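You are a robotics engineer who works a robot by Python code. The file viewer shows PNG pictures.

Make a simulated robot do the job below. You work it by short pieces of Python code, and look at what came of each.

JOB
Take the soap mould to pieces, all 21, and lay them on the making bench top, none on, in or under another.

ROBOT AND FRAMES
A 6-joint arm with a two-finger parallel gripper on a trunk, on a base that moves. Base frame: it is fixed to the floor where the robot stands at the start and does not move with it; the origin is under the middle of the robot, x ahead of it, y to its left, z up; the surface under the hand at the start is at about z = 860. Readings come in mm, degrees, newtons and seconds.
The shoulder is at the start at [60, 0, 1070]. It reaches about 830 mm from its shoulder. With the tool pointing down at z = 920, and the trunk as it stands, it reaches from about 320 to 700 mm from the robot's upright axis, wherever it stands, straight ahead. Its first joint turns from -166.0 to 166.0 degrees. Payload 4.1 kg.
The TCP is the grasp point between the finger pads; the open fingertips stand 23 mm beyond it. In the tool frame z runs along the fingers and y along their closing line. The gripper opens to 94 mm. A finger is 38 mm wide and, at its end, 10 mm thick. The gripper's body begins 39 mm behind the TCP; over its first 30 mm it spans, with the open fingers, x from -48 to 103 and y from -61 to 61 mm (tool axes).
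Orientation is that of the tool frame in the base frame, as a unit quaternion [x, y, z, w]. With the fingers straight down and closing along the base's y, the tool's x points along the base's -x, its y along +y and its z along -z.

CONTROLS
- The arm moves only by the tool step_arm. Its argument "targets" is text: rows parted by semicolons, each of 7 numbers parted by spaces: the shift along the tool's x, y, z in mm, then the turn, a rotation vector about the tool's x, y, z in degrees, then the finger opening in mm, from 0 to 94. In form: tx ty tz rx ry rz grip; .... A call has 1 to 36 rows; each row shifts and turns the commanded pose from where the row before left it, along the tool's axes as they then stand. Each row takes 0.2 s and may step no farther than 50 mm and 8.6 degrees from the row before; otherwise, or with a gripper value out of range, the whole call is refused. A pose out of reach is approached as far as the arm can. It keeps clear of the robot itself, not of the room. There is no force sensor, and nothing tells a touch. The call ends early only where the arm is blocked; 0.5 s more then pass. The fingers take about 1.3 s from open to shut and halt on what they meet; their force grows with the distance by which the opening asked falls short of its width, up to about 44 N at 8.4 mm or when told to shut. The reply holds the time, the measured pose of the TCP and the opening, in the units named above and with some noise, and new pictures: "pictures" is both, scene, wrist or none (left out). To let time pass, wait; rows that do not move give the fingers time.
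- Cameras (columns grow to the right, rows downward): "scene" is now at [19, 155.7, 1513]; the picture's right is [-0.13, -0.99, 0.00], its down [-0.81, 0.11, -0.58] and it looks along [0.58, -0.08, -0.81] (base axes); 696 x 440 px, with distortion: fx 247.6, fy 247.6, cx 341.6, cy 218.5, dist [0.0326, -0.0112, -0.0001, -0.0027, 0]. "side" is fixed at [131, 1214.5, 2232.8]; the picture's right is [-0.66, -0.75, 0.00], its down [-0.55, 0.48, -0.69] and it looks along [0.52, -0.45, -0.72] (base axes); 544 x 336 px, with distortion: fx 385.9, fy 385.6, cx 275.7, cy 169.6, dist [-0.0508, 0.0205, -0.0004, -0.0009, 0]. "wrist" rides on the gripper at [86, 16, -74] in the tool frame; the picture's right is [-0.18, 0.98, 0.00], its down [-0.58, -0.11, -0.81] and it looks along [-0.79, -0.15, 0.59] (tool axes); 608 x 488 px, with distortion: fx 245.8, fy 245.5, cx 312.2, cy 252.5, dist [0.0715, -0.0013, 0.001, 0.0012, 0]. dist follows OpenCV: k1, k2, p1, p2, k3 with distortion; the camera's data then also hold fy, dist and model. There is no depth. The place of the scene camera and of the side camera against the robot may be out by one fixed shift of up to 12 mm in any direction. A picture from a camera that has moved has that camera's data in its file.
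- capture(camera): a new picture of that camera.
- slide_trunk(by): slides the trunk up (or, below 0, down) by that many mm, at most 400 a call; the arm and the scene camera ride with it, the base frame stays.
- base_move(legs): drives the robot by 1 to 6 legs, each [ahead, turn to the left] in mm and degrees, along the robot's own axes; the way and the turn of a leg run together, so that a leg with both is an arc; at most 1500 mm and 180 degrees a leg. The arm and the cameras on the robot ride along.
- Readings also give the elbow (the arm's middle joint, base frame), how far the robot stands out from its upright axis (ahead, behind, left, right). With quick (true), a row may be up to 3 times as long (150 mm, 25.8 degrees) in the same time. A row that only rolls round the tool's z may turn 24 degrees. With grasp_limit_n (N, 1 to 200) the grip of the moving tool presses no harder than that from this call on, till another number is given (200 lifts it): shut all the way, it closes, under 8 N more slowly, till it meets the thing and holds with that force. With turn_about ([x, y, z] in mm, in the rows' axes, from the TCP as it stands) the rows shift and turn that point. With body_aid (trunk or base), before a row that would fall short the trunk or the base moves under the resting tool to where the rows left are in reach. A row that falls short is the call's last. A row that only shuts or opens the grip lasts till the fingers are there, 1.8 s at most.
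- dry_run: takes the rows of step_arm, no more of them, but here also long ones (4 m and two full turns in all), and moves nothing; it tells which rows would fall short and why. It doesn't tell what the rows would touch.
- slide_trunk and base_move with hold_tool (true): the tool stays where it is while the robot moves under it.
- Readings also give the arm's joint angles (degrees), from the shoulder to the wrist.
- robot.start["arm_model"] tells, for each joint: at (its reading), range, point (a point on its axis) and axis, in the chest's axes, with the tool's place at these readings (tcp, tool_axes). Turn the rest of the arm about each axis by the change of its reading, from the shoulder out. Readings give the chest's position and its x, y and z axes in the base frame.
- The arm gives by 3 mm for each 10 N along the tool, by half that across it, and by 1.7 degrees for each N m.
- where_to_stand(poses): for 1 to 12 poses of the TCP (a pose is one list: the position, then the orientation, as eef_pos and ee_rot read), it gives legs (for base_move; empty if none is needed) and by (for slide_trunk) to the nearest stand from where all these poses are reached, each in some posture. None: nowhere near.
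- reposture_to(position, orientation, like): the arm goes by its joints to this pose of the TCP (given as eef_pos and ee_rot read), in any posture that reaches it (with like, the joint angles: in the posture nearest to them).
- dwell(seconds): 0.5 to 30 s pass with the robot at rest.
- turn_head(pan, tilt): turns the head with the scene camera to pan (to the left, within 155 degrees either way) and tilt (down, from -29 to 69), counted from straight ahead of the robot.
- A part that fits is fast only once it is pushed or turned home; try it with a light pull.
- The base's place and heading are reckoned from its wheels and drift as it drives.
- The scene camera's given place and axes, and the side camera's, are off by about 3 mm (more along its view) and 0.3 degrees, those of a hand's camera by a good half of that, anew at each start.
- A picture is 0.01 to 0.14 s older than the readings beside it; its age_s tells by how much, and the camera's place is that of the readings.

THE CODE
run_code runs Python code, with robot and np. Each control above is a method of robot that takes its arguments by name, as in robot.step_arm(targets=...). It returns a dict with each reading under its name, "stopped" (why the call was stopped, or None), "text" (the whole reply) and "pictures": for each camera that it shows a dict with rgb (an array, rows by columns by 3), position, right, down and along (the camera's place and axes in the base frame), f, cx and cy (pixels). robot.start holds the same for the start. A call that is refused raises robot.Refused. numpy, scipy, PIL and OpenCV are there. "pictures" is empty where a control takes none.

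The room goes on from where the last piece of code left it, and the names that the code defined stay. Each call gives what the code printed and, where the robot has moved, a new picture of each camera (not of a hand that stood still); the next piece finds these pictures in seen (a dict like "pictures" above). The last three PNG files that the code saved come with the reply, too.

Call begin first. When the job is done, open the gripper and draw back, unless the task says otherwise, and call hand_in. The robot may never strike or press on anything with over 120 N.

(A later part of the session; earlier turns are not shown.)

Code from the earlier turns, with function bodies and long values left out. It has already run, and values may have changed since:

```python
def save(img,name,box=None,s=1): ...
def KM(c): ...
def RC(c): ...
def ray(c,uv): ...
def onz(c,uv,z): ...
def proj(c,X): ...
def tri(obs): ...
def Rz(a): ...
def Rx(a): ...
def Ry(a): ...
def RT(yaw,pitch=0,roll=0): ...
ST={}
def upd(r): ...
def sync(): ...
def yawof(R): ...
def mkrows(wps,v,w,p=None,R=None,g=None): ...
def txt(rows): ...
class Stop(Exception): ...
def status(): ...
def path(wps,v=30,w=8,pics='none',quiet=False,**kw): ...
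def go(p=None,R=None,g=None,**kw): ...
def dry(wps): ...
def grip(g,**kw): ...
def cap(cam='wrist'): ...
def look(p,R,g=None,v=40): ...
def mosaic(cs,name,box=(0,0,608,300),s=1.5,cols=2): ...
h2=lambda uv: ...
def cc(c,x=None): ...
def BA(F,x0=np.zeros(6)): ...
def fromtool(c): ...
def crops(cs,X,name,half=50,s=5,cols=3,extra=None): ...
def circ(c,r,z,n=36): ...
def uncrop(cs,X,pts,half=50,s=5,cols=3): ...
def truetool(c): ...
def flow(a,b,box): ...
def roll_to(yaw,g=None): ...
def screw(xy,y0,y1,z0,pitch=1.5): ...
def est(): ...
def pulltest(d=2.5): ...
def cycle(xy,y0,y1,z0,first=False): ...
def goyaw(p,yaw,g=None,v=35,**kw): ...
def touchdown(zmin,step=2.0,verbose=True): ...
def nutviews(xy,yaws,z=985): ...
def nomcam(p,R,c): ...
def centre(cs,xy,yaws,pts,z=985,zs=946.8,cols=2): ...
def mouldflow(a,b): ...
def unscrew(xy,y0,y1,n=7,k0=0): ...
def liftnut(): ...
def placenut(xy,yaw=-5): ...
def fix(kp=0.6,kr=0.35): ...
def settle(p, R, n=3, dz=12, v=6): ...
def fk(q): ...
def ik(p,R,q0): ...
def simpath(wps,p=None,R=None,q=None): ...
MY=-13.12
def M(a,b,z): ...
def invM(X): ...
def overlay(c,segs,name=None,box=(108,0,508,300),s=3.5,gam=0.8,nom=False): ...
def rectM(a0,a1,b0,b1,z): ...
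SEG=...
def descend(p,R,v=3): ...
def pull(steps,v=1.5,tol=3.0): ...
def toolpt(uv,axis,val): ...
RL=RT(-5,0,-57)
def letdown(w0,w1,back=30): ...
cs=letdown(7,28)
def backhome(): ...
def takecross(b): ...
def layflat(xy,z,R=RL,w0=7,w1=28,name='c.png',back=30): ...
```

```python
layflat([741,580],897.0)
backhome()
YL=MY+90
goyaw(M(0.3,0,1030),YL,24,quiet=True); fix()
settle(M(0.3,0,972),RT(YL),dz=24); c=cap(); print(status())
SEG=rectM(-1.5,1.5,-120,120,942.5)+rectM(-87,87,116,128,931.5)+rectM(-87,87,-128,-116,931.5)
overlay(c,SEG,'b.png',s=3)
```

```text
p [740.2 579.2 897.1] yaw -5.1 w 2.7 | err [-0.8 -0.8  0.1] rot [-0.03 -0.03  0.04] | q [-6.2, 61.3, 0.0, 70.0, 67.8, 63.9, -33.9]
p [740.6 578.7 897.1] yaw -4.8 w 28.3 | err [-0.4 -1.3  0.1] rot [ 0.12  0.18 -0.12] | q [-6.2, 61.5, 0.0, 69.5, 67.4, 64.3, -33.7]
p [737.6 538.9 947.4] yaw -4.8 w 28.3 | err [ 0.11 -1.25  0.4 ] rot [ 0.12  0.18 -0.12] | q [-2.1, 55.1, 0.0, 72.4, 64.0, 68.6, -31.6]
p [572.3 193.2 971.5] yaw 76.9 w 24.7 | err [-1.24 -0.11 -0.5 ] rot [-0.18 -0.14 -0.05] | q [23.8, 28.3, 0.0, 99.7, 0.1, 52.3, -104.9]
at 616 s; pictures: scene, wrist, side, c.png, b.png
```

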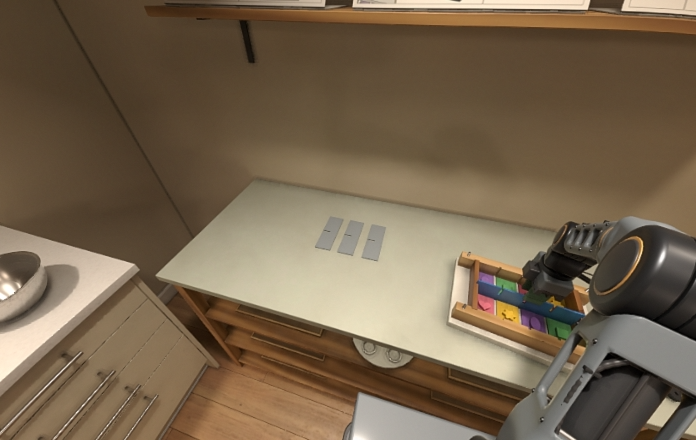

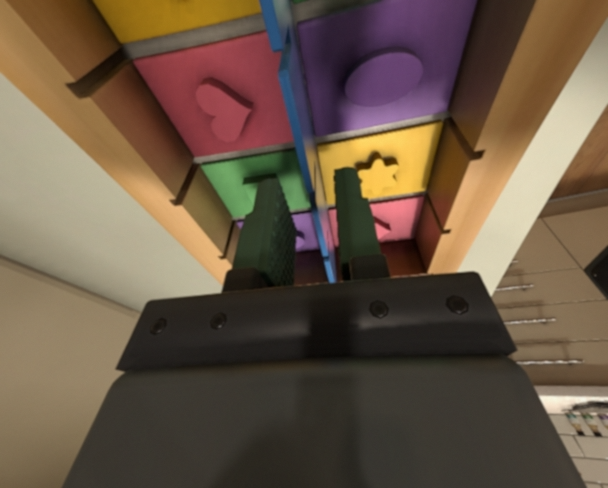

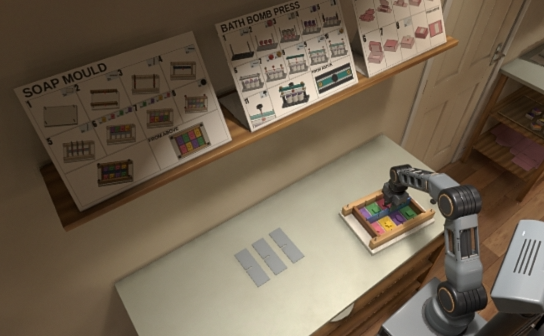

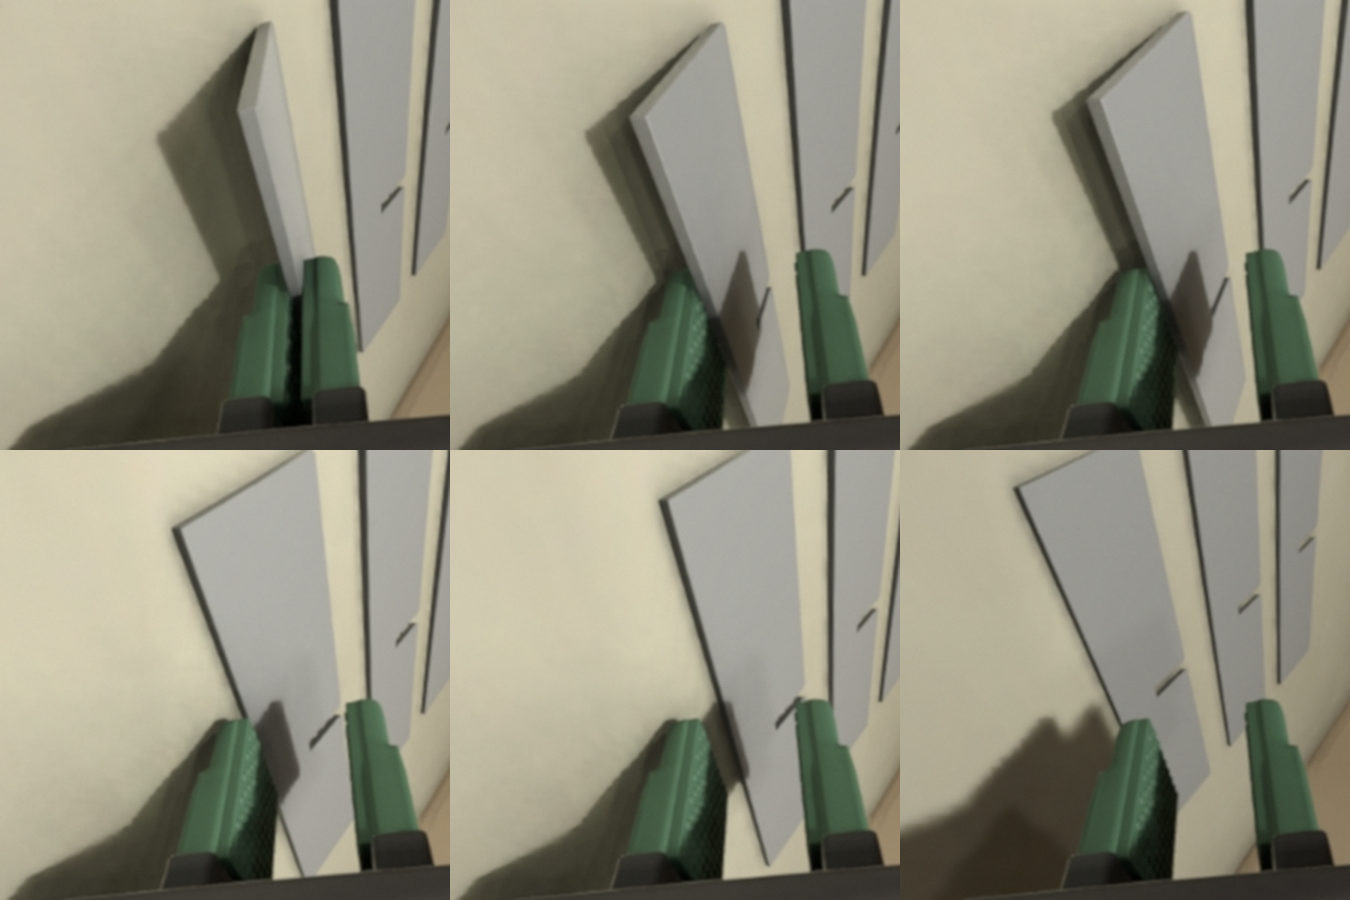

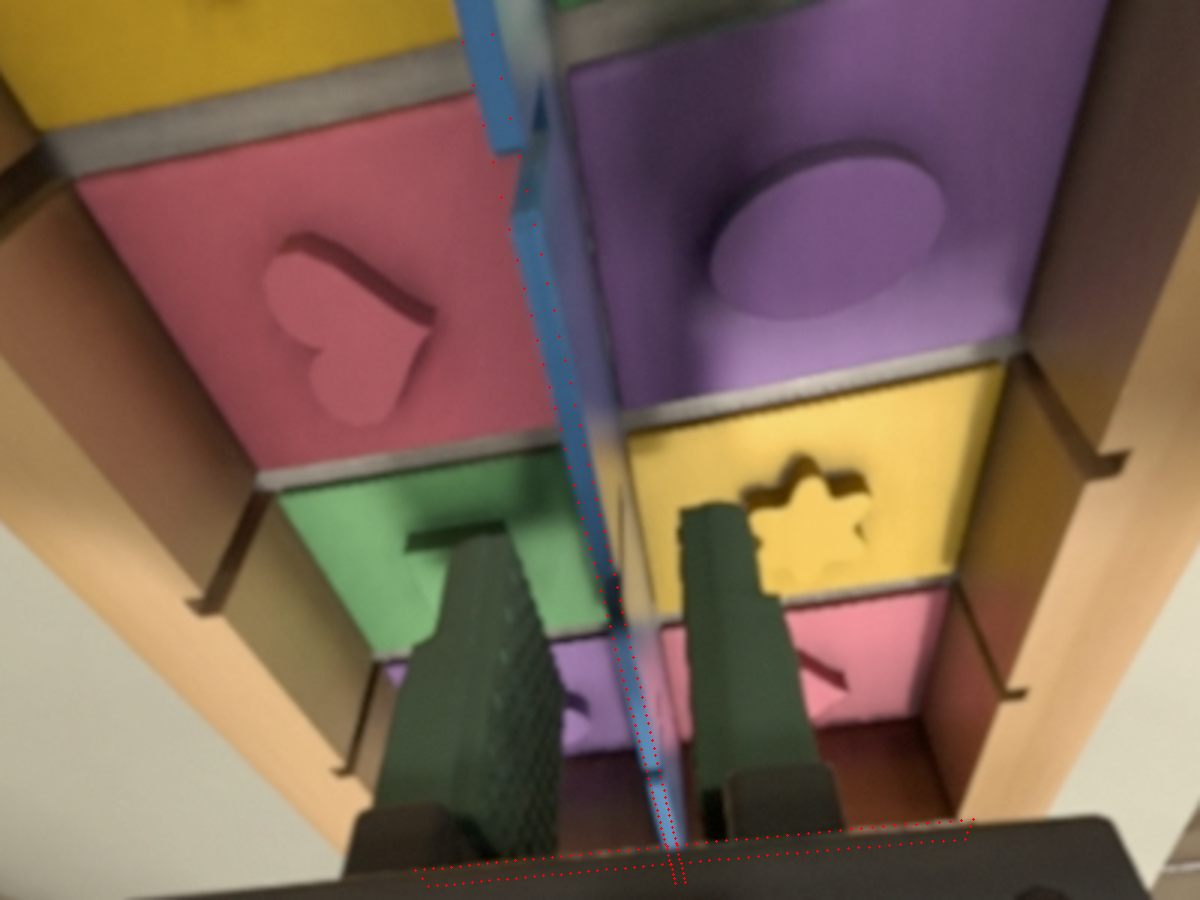

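```python
c0=descend(M(0.2,0,950.5),RT(YL)); print(status())
grip(0,grasp_limit_n=40); c1=cap()
cs=pull([3,4,8,10,15,15,15,25],v=3,tol=3.5)
mosaic([c0,c1,cs[1],cs[min(3,len(cs)-1)],cs[-2],cs[-1]],'a.png',box=(108,0,508,300),s=1.3,cols=3)
s=cap('scene'); save(s,'b.png',(440,230,640,400),6)
```

```text
p [573.  193.6 950.2] yaw 76.9 w 24.7 | err [-0.44  0.26 -0.3 ] rot [-0.18 -0.14 -0.05] | q [23.7, 30.5, 0.0, 100.6, 0.1, 49.2, -104.8]
p [573.1 193.8 950.1] yaw 76.5 w 3.2 | err [-0.34  0.46 -0.4 ] rot [-0.05  0.25  0.37] | q [23.5, 30.3, 0.0, 100.8, -0.4, 48.7, -103.8]
dz 3 moved 2.4 p [571.4 194.7 952.5] yaw 76.5 w 3.2 | err [-2.04  1.36 -1.  ] rot [-0.05  0.25  0.37] | q [23.5, 30.0, 0.0, 100.7, -0.4, 49.2, -103.8]
dz 4 moved 4.6 p [573.6 193.7 957.1] yaw 76.5 w 3.2 | err [ 0.16  0.36 -0.4 ] rot [-0.05  0.25  0.37] | q [23.5, 29.6, 0.0, 100.5, -0.4, 49.7, -103.8]
dz 8 moved 8.6 p [572.8 193.1 965.7] yaw 76.5 w 3.2 | err [-0.64 -0.24  0.2 ] rot [-0.05  0.25  0.37] | q [23.5, 28.8, 0.0, 100.2, -0.4, 50.9, -103.8]
dz 10 moved 8.6 p [572.1 193.  974.3] yaw 76.5 w 3.2 | err [-1.34 -0.34 -1.2 ] rot [-0.05  0.25  0.37] | q [23.5, 27.9, 0.0, 99.7, -0.4, 52.4, -103.8]
dz 15 moved 16.2 p [572.5 193.3 990.5] yaw 76.5 w 3.2 | err [-0.94 -0.04  0.  ] rot [-0.05  0.25  0.37] | q [23.5, 26.5, 0.0, 98.9, -0.4, 54.5, -103.8]
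dz 15 moved 15.3 p [ 572.3  192.5 1005.8] yaw 76.5 w 3.2 | err [-1.14 -0.84  0.3 ] rot [-0.05  0.25  0.37] | q [23.5, 25.2, 0.0, 98.2, -0.4, 56.6, -103.8]
dz 15 moved 14.0 p [ 573.1  193.4 1019.8] yaw 76.5 w 3.2 | err [-0.34  0.06 -0.7 ] rot [-0.05  0.25  0.37] | q [23.5, 24.0, 0.0, 97.2, -0.4, 58.7, -103.9]
dz 25 moved 24.9 p [ 572.9  193.3 1044.7] yaw 76.5 w 3.2 | err [-0.54 -0.04 -0.8 ] rot [-0.05  0.25  0.37] | q [23.5, 22.1, 0.0, 95.3, -0.3, 62.5, -103.9]
at 630 s; pictures: scene, wrist, side, a.png, b.png
```

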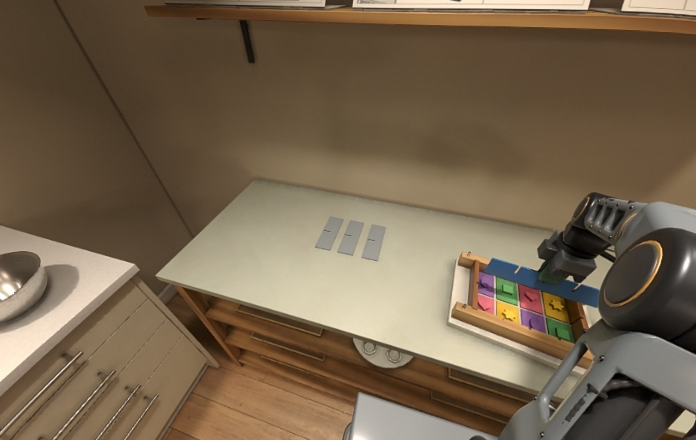

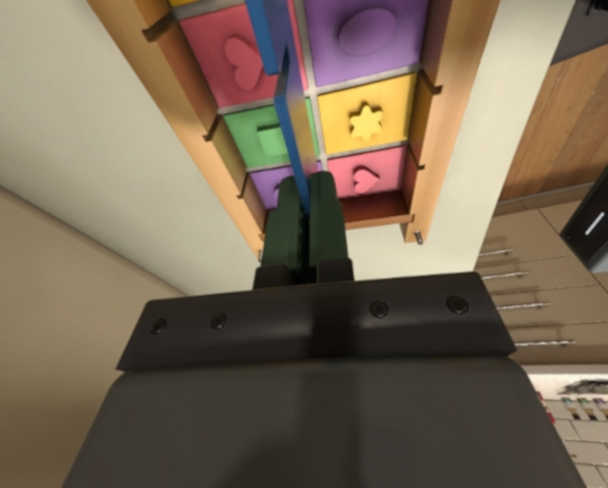

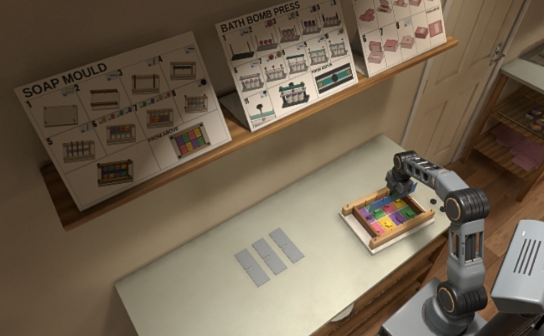

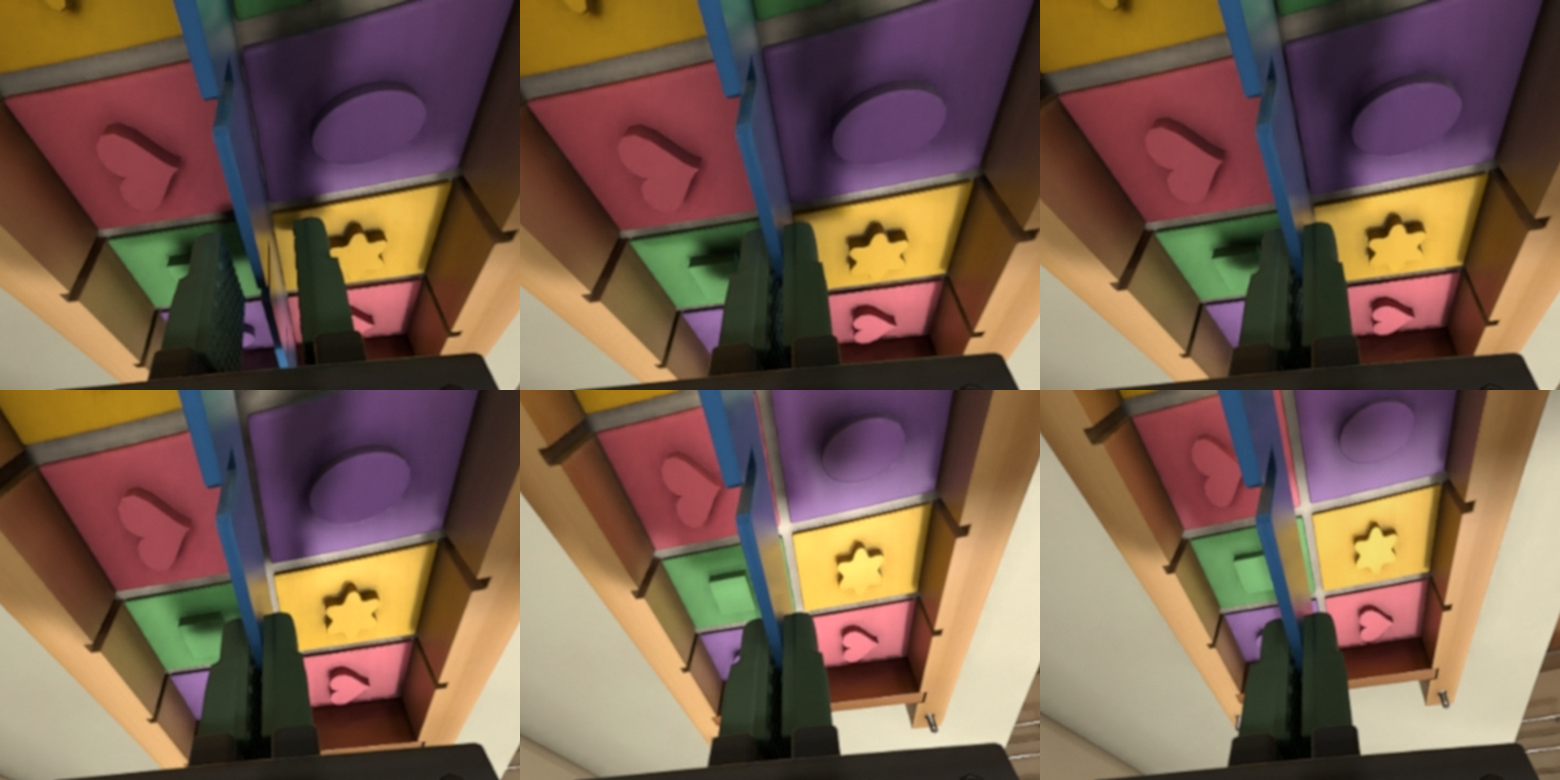

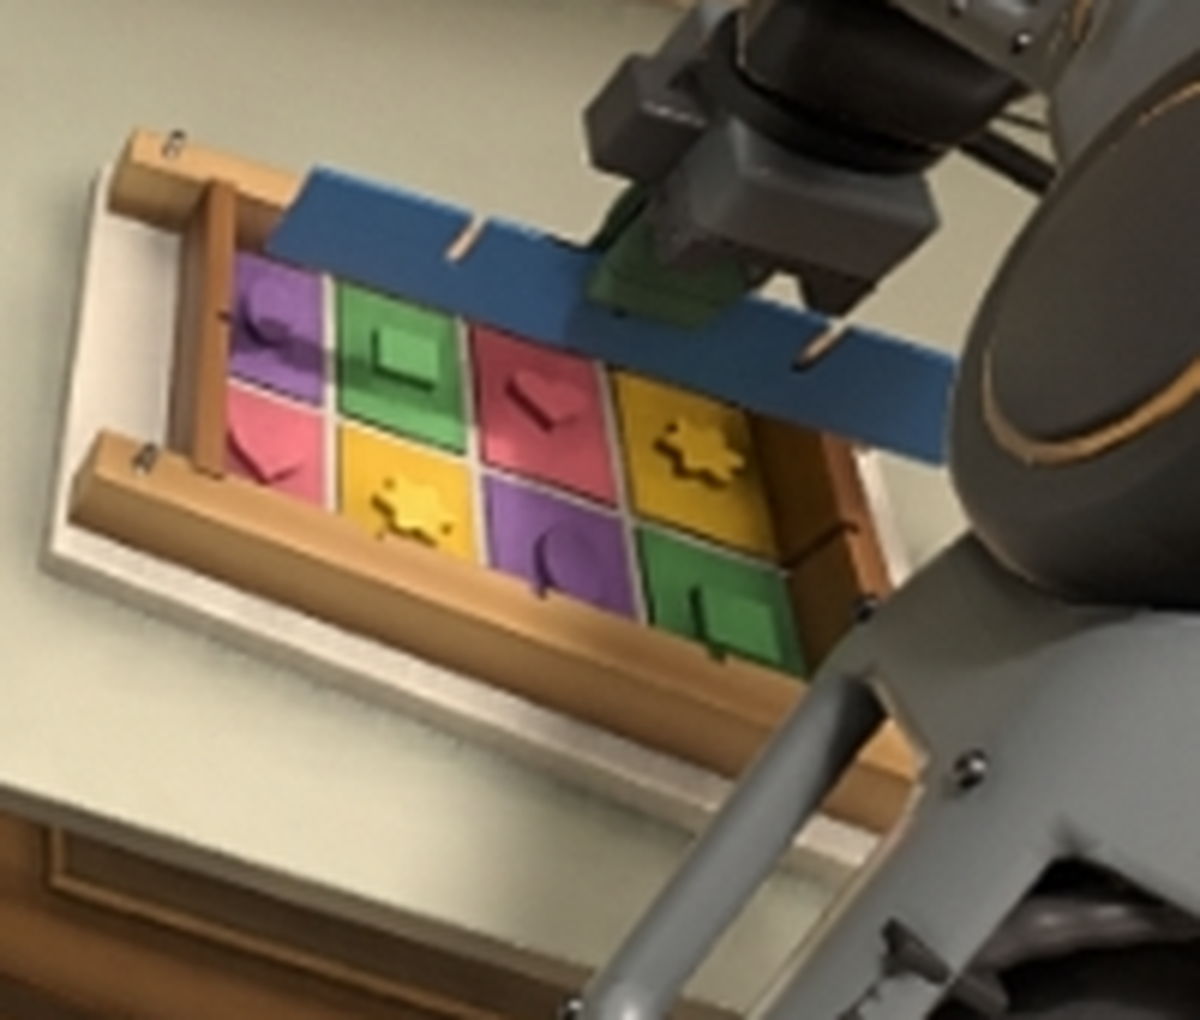

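```python
goyaw([580,350,1055],-5,quiet=True); fix()
layflat([615,988],896.8)
backhome()
goyaw(M(0,122,1020),MY,34,quiet=True); fix()
settle(M(0,122,962),RT(MY),dz=24); c=cap(); print(status())
overlay(c,SEG[4:],'b.png',s=3)
```

```text
p [613.8 986.7 896.4] yaw -5.0 w 3.2 | err [-1.2 -1.3 -0.4] rot [-0.12  0.06  0.01] | q [-48.2, 71.6, 0.0, 49.2, 75.7, 34.8, -7.8]
p [613.5 986.7 896.5] yaw -5.1 w 28.1 | err [-1.5 -1.3 -0.3] rot [-0.24 -0.49 -0.16] | q [-48.3, 71.2, 0.0, 50.0, 76.5, 34.0, -8.8]
p [609.6 947.1 946.8] yaw -5.1 w 28.1 | err [-1.95 -1.05  0.  ] rot [-0.24 -0.49 -0.16] | q [-45.7, 58.6, 0.0, 65.5, 79.9, 35.5, -14.6]
p [600.  310.4 961.1] yaw -13.0 w 34.2 | err [-0.94 -1.8  -0.9 ] rot [ 0.25  0.2  -0.15] | q [8.6, 27.2, 0.0, 103.6, -0.3, 49.6, 0.6]
at 659 s; pictures: scene, wrist, side, c.png, b.png
```

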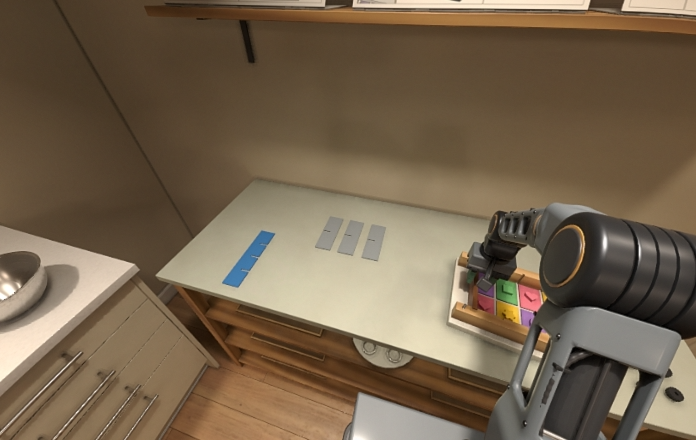

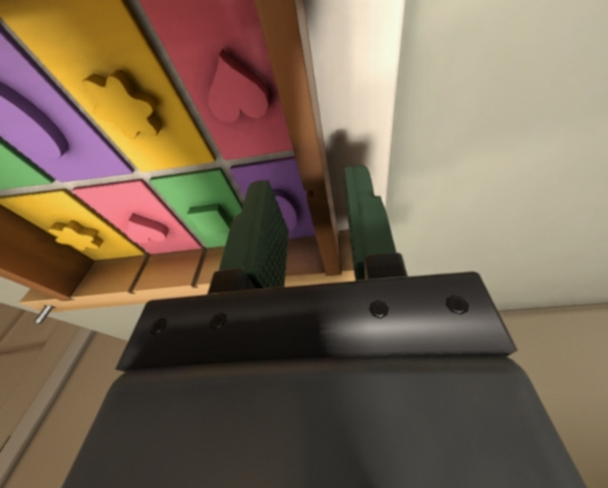

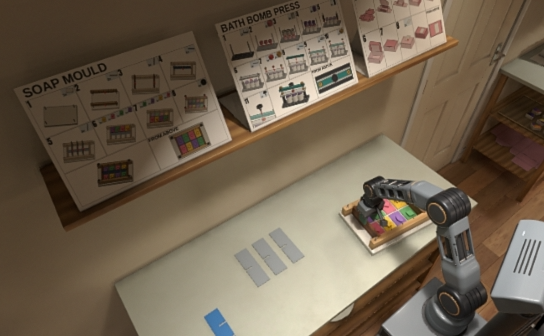

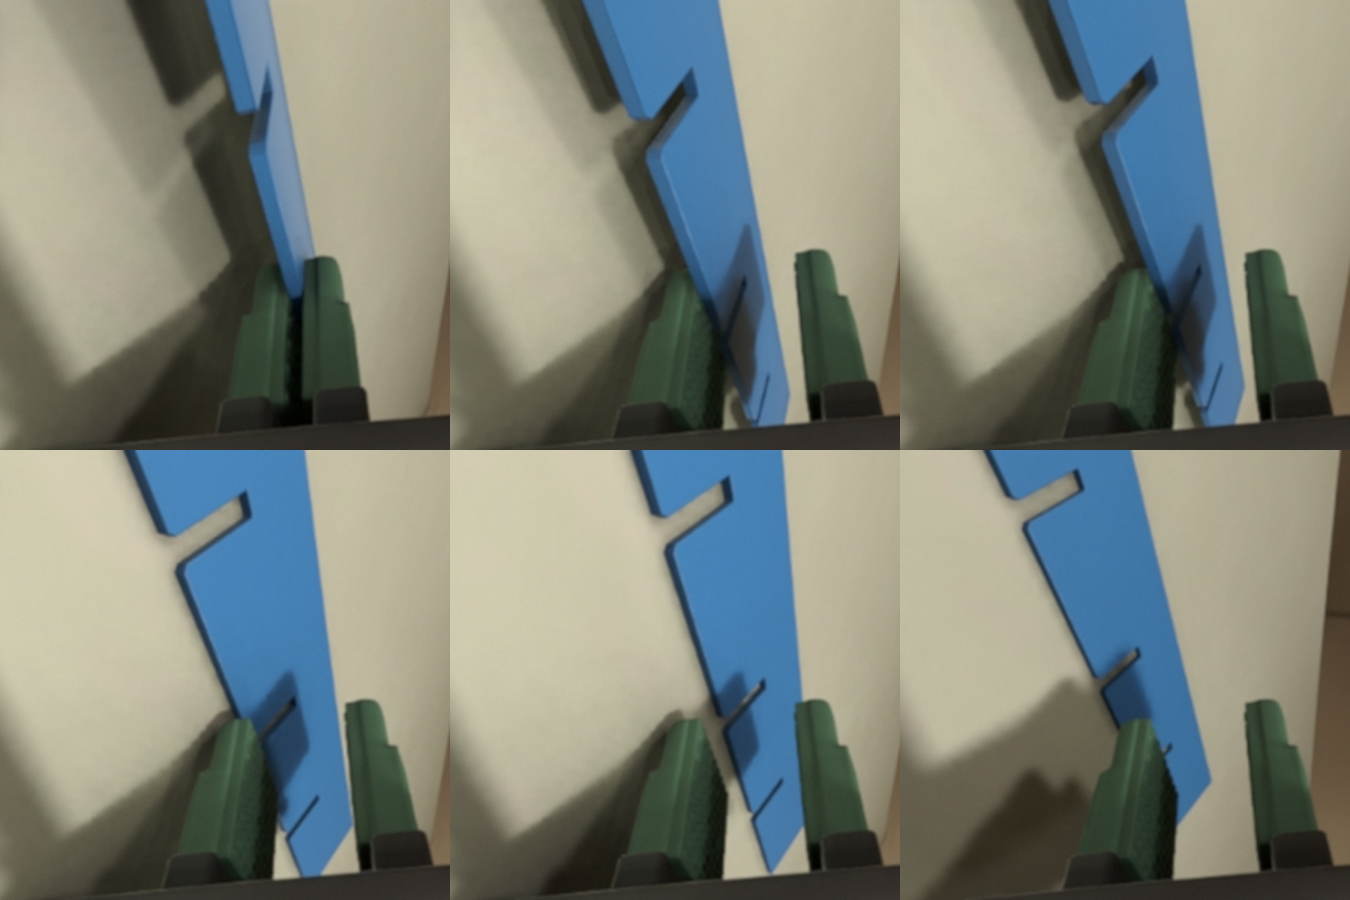

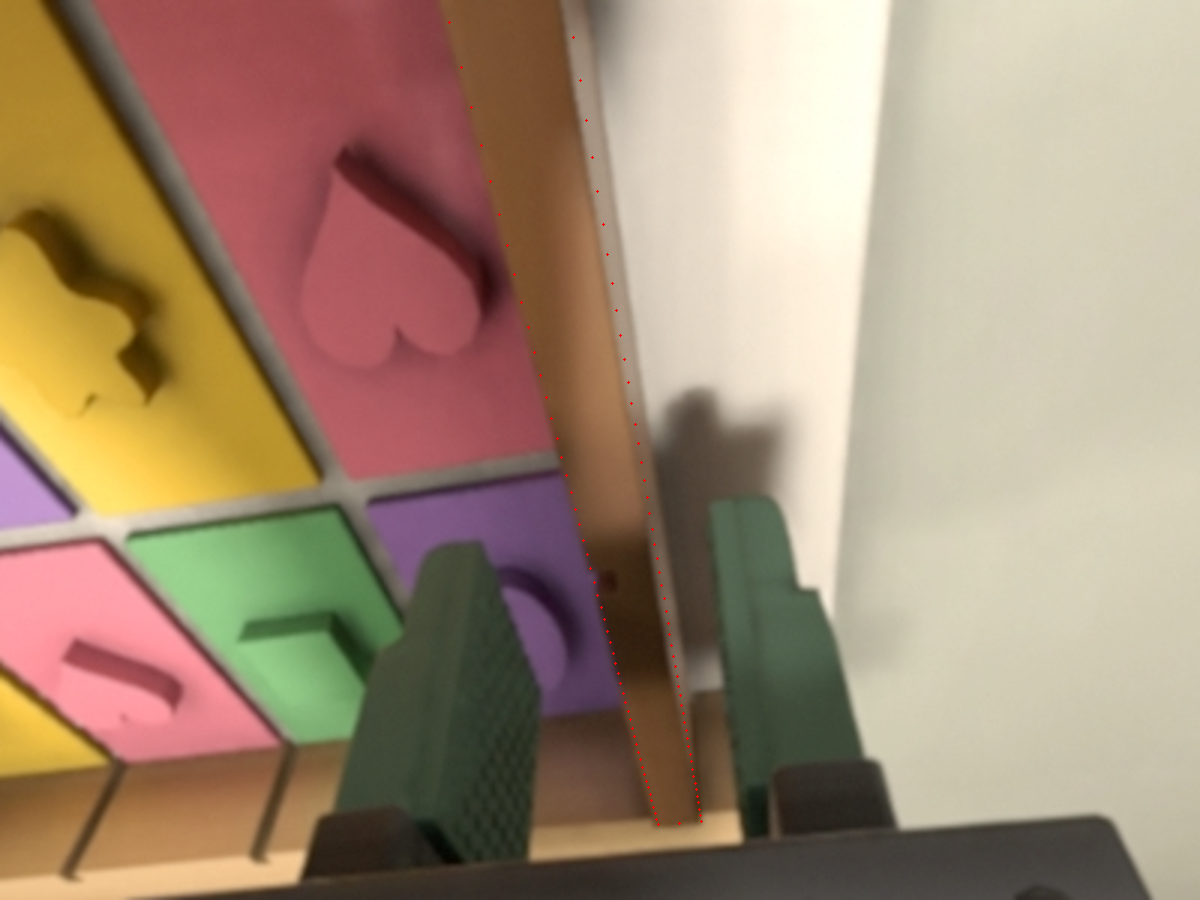

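```python
c0=descend(M(0,121.5,942.5),RT(MY)); print(status())
grip(0,grasp_limit_n=40); c1=cap()
cs=pull([3,4,8,10,15,15,15,25],v=3,tol=3.5)
mosaic([c0,c1,cs[1],cs[min(3,len(cs)-1)],cs[-2],cs[-1]],'a.png',box=(108,0,508,300),s=1.3,cols=3)
s=cap('scene'); save(s,'b.png',(420,200,620,370),6)
```

```text
p [600.9 311.4 942.6] yaw -13.0 w 34.2 | err [ 0.08 -0.31  0.1 ] rot [ 0.24  0.09 -0.15] | q [8.5, 29.2, 0.0, 104.2, -0.3, 46.8, 0.7]
p [600.6 311.5 942.6] yaw -13.1 w 11.3 | err [-0.22 -0.21  0.1 ] rot [-0.03 -0.23 -0.02] | q [8.6, 29.0, 0.0, 104.6, 0.0, 46.1, 0.4]
dz 3 moved 1.7 p [600.6 312.1 944.3] yaw -13.1 w 10.9 | err [-0.22  0.39 -1.2 ] rot [ 0.09 -0.24 -0.02] | q [8.6, 28.7, 0.0, 104.6, -0.1, 46.5, 0.4]
dz 4 moved 5.0 p [602.2 311.2 949.3] yaw -13.0 w 10.9 | err [ 1.38 -0.51 -0.2 ] rot [ 0.09 -0.24 -0.15] | q [8.6, 28.2, 0.0, 104.4, -0.1, 47.2, 0.4]
dz 8 moved 9.1 p [601.  312.8 958.4] yaw -13.0 w 10.9 | err [0.18 1.09 0.9 ] rot [ 0.07 -0.35 -0.15] | q [8.6, 27.3, 0.0, 104.2, -0.1, 48.2, 0.4]
dz 10 moved 8.7 p [600.5 310.9 967.1] yaw -13.0 w 10.9 | err [-0.32 -0.81 -0.4 ] rot [ 0.07 -0.35 -0.15] | q [8.6, 26.2, 0.0, 104.0, -0.1, 49.5, 0.4]
dz 15 moved 16.4 p [601.3 312.3 983.5] yaw -13.0 w 10.9 | err [0.48 0.59 1.  ] rot [-0.04 -0.34 -0.15] | q [8.5, 24.7, 0.0, 103.3, -0.1, 51.8, 0.5]
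dz 15 moved 13.6 p [599.9 310.7 997.1] yaw -13.0 w 10.9 | err [-0.92 -1.01 -0.4 ] rot [ 0.09 -0.24 -0.15] | q [8.6, 23.4, 0.0, 102.5, -0.1, 53.9, 0.4]
dz 15 moved 17.1 p [ 600.7  311.  1014.2] yaw -13.0 w 10.9 | err [-0.12 -0.71  1.7 ] rot [ 0.09 -0.24 -0.15] | q [8.6, 22.1, 0.0, 101.3, -0.1, 56.3, 0.4]
dz 25 moved 23.9 p [ 601.   310.4 1038.1] yaw -13.0 w 10.9 | err [ 0.18 -1.31  0.6 ] rot [ 0.09 -0.24 -0.15] | q [8.6, 20.1, 0.0, 99.7, -0.1, 60.0, 0.4]
at 671 s; pictures: scene, wrist, side, a.png, b.png
```

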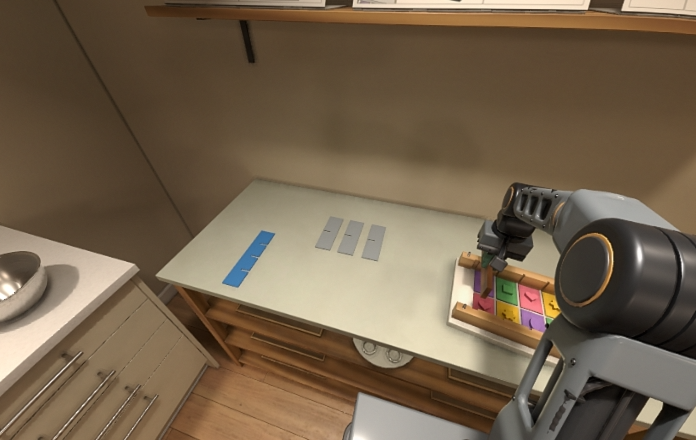

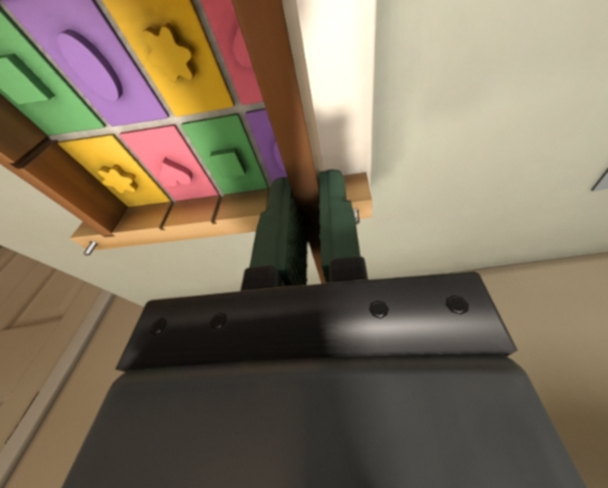

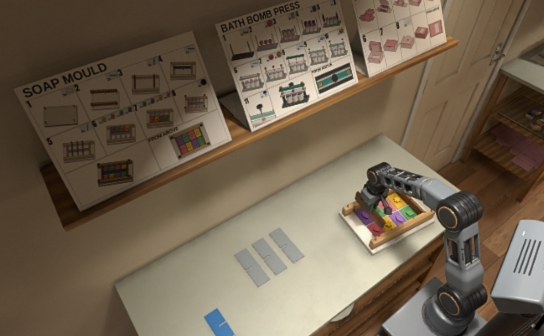

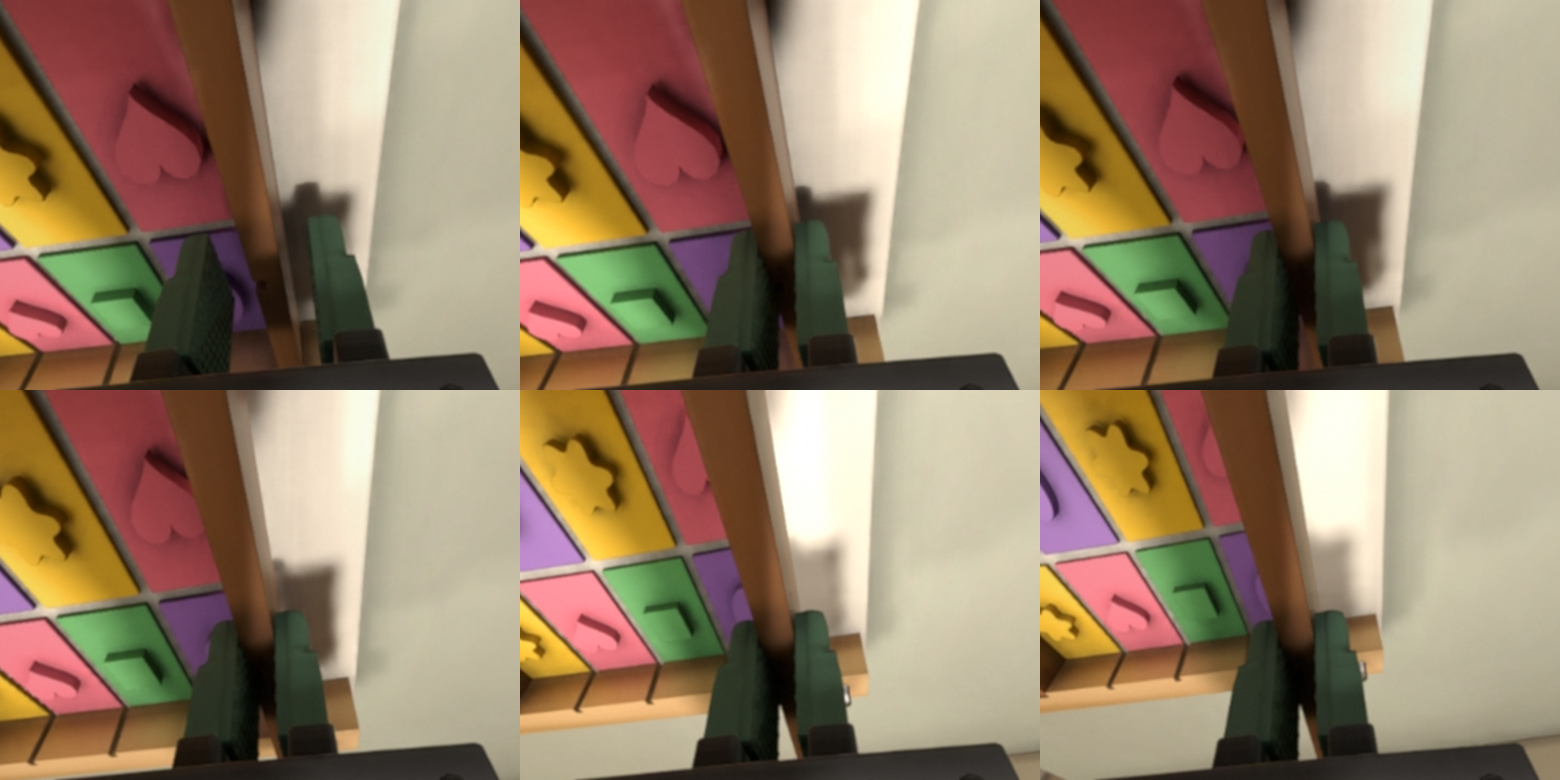

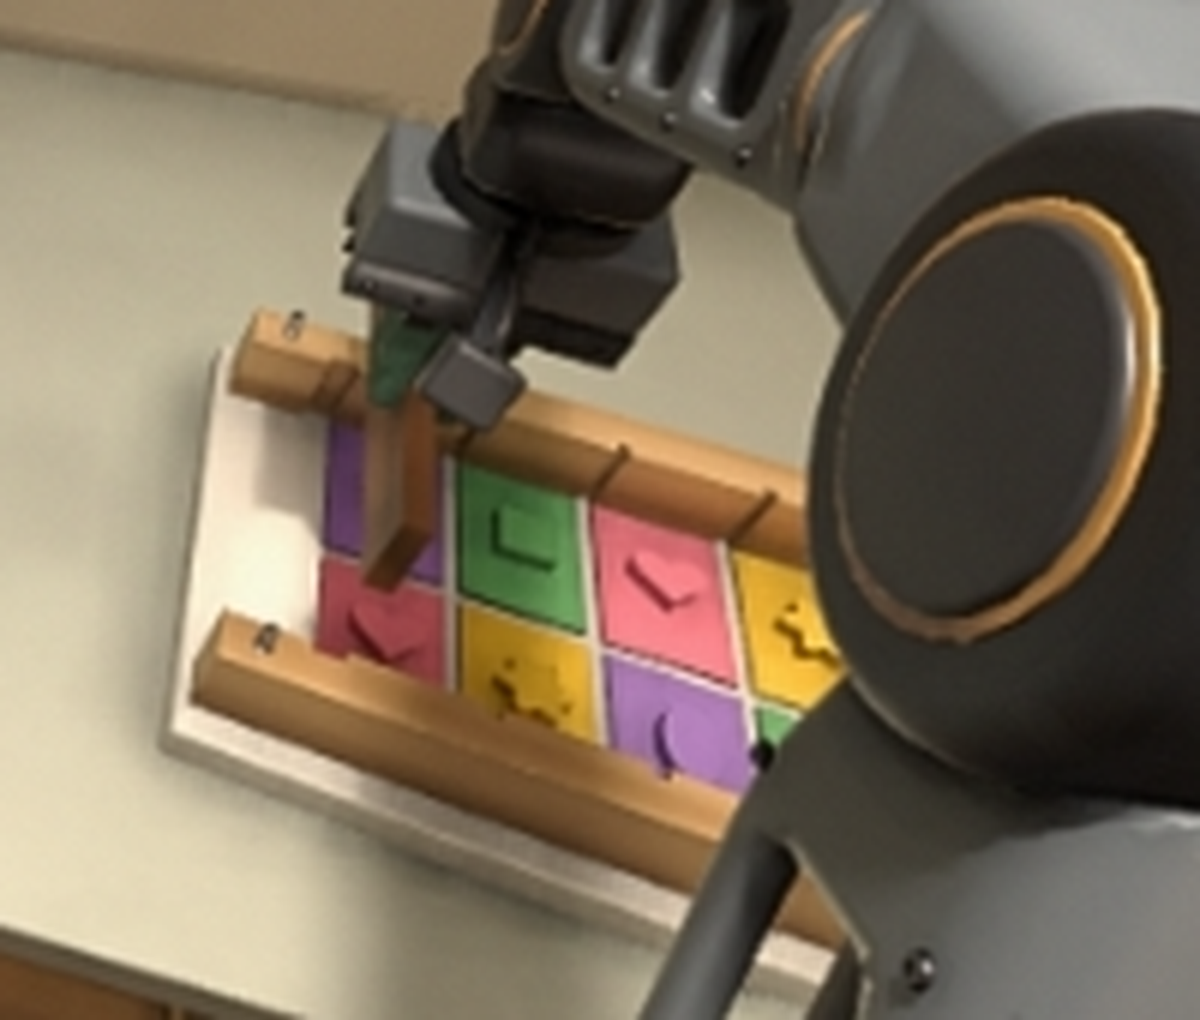

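```python
layflat([590,906],896.6,w0=15,w1=28.5)
backhome()
goyaw(M(0,-121.5,1020),MY,34,quiet=True); fix()
settle(M(0,-121.5,962),RT(MY),dz=24); c=cap(); print(status())
SEG=rectM(-87,87,-127.3,-115.7,931.5)
overlay(c,SEG,'b.png',s=3)
```

```text
p [590.3 906.  896.4] yaw -5.0 w 10.9 | err [ 0.3  0.  -0.2] rot [0.01 0.19 0.07] | q [-43.8, 57.2, 0.0, 78.4, 93.7, 37.0, -33.4]
p [589.3 907.3 897.7] yaw -5.0 w 28.2 | err [-0.7  1.3  1.1] rot [0.11 0.29 0.13] | q [-43.9, 57.3, 0.0, 78.2, 93.5, 36.9, -33.1]
p [586.4 867.  946.3] yaw -5.0 w 28.2 | err [-0.21  0.86 -0.3 ] rot [0.01 0.19 0.07] | q [-40.7, 47.1, 0.0, 87.9, 90.5, 39.1, -32.1]
p [546.3  75.5 961.7] yaw -13.3 w 34.4 | err [ 0.63  0.45 -0.3 ] rot [-0.01 -0.11  0.21] | q [36.9, 36.2, 0.0, 88.5, 0.1, 55.1, -27.8]
at 699 s; pictures: scene, wrist, side, c.png, b.png
```

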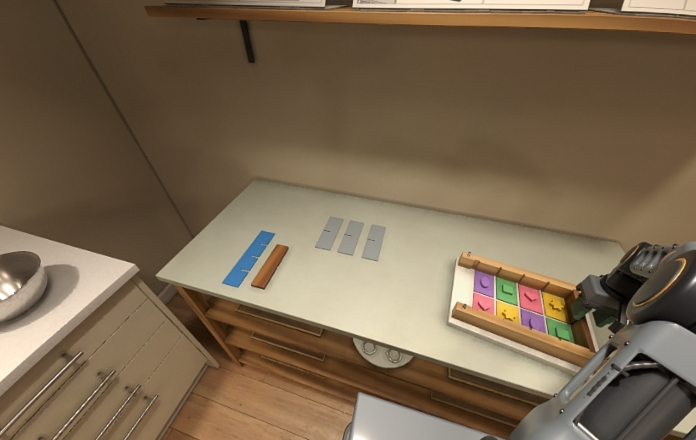

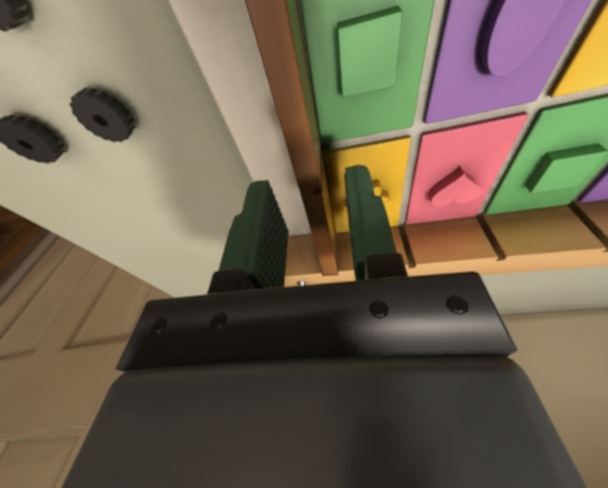

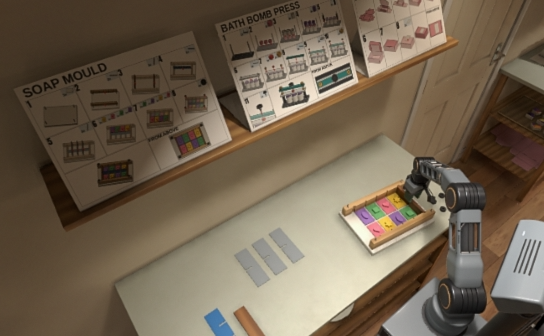

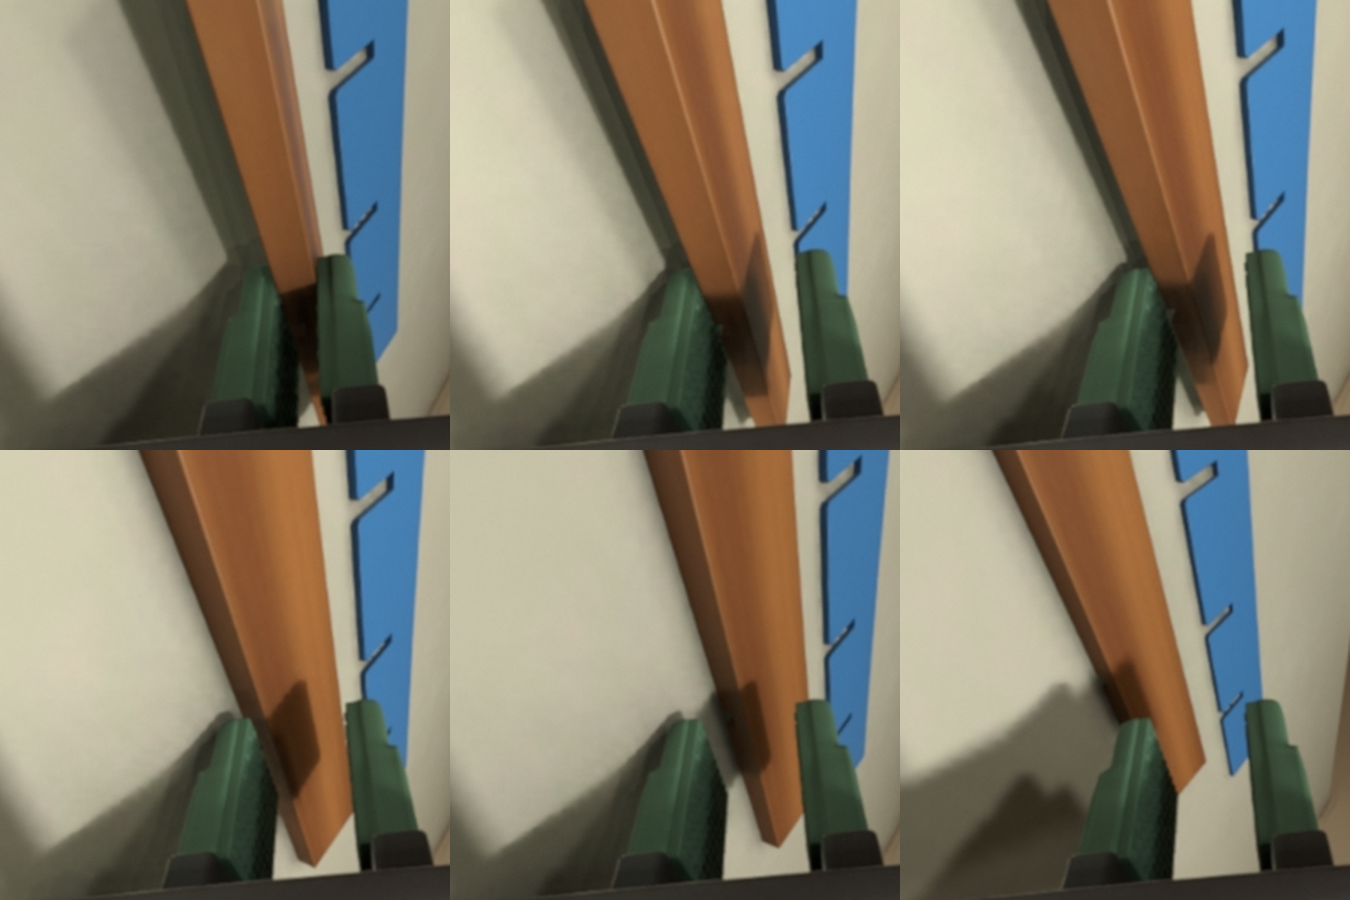

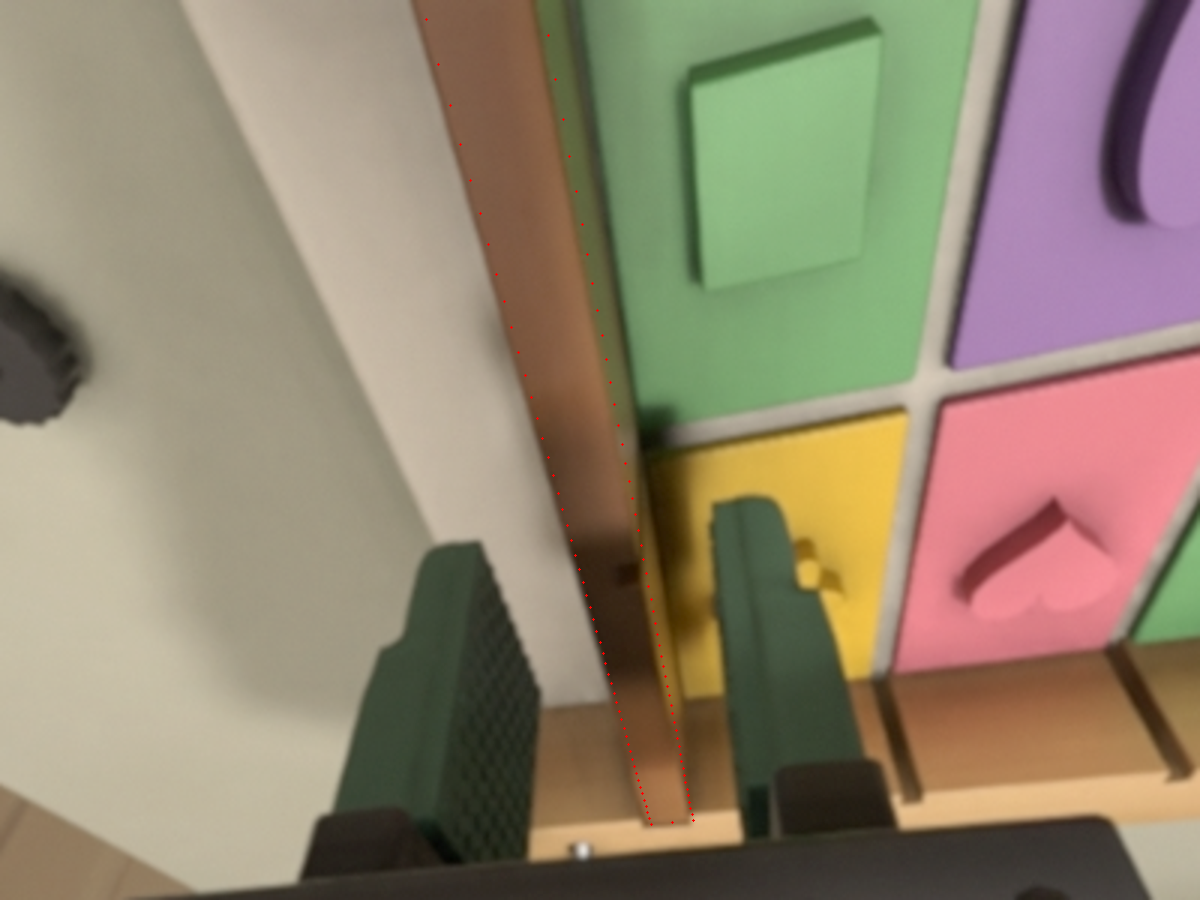

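```python
c0=descend(M(0,-122.1,942.5),RT(MY)); print(status())
grip(0,grasp_limit_n=40); c1=cap()
cs=pull([3,4,8,10,15,15,15,30],v=3,tol=3.5)
mosaic([c0,c1,cs[1],cs[min(3,len(cs)-1)],cs[-2],cs[-1]],'a.png',box=(108,0,508,300),s=1.3,cols=3)
```

```text
p [544.3  75.2 941.5] yaw -13.2 w 34.4 | err [-1.23  0.73 -1.  ] rot [-0.01 -0.11  0.09] | q [37.0, 38.0, 0.0, 89.2, 0.1, 52.6, -27.9]
p [544.2  75.1 941.3] yaw -13.2 w 11.3 | err [-1.33  0.63 -1.2 ] rot [-0.01 -0.11  0.09] | q [37.0, 38.0, 0.0, 89.2, 0.0, 52.6, -27.9]
dz 3 moved 3.7 p [543.4  76.1 945. ] yaw -13.2 w 11.0 | err [-2.13  1.63 -0.5 ] rot [-0.01 -0.11  0.09] | q [37.0, 37.7, 0.0, 89.2, 0.1, 53.0, -27.9]
dz 4 moved 4.9 p [544.5  74.8 949.9] yaw -13.2 w 11.0 | err [-1.03  0.33  0.4 ] rot [-0.03 -0.23  0.09] | q [37.0, 37.3, 0.0, 89.0, 0.1, 53.6, -27.9]
dz 8 moved 6.8 p [545.   75.  956.7] yaw -13.2 w 11.0 | err [-0.53  0.53 -0.8 ] rot [-0.01 -0.11  0.09] | q [37.0, 36.6, 0.0, 88.7, 0.1, 54.6, -27.9]
dz 10 moved 10.0 p [544.3  73.7 966.7] yaw -13.2 w 11.0 | err [-1.23 -0.77 -0.8 ] rot [-0.01 -0.11  0.09] | q [37.0, 35.8, 0.0, 88.2, 0.1, 55.9, -27.9]
dz 15 moved 15.4 p [545.3  74.1 982.1] yaw -13.2 w 11.0 | err [-0.23 -0.37 -0.4 ] rot [-0.01 -0.11  0.09] | q [37.0, 34.5, 0.0, 87.5, 0.1, 57.9, -27.9]
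dz 15 moved 14.6 p [545.8  73.8 996.7] yaw -13.2 w 11.0 | err [ 0.27 -0.67 -0.8 ] rot [-0.01 -0.11  0.09] | q [37.0, 33.3, 0.0, 86.6, 0.0, 59.9, -27.9]
dz 15 moved 16.0 p [ 545.3   74.4 1012.7] yaw -13.2 w 11.0 | err [-0.23 -0.07  0.2 ] rot [-0.01 -0.11  0.09] | q [37.0, 32.2, 0.0, 85.7, 0.0, 62.0, -27.9]
dz 30 moved 29.2 p [ 544.5   75.2 1041.9] yaw -13.2 w 11.0 | err [-1.03  0.73 -0.6 ] rot [-0.03 -0.23  0.09] | q [37.0, 30.1, 0.0, 83.6, 0.0, 66.1, -27.9]
at 712 s; pictures: scene, wrist, side, a.png
```

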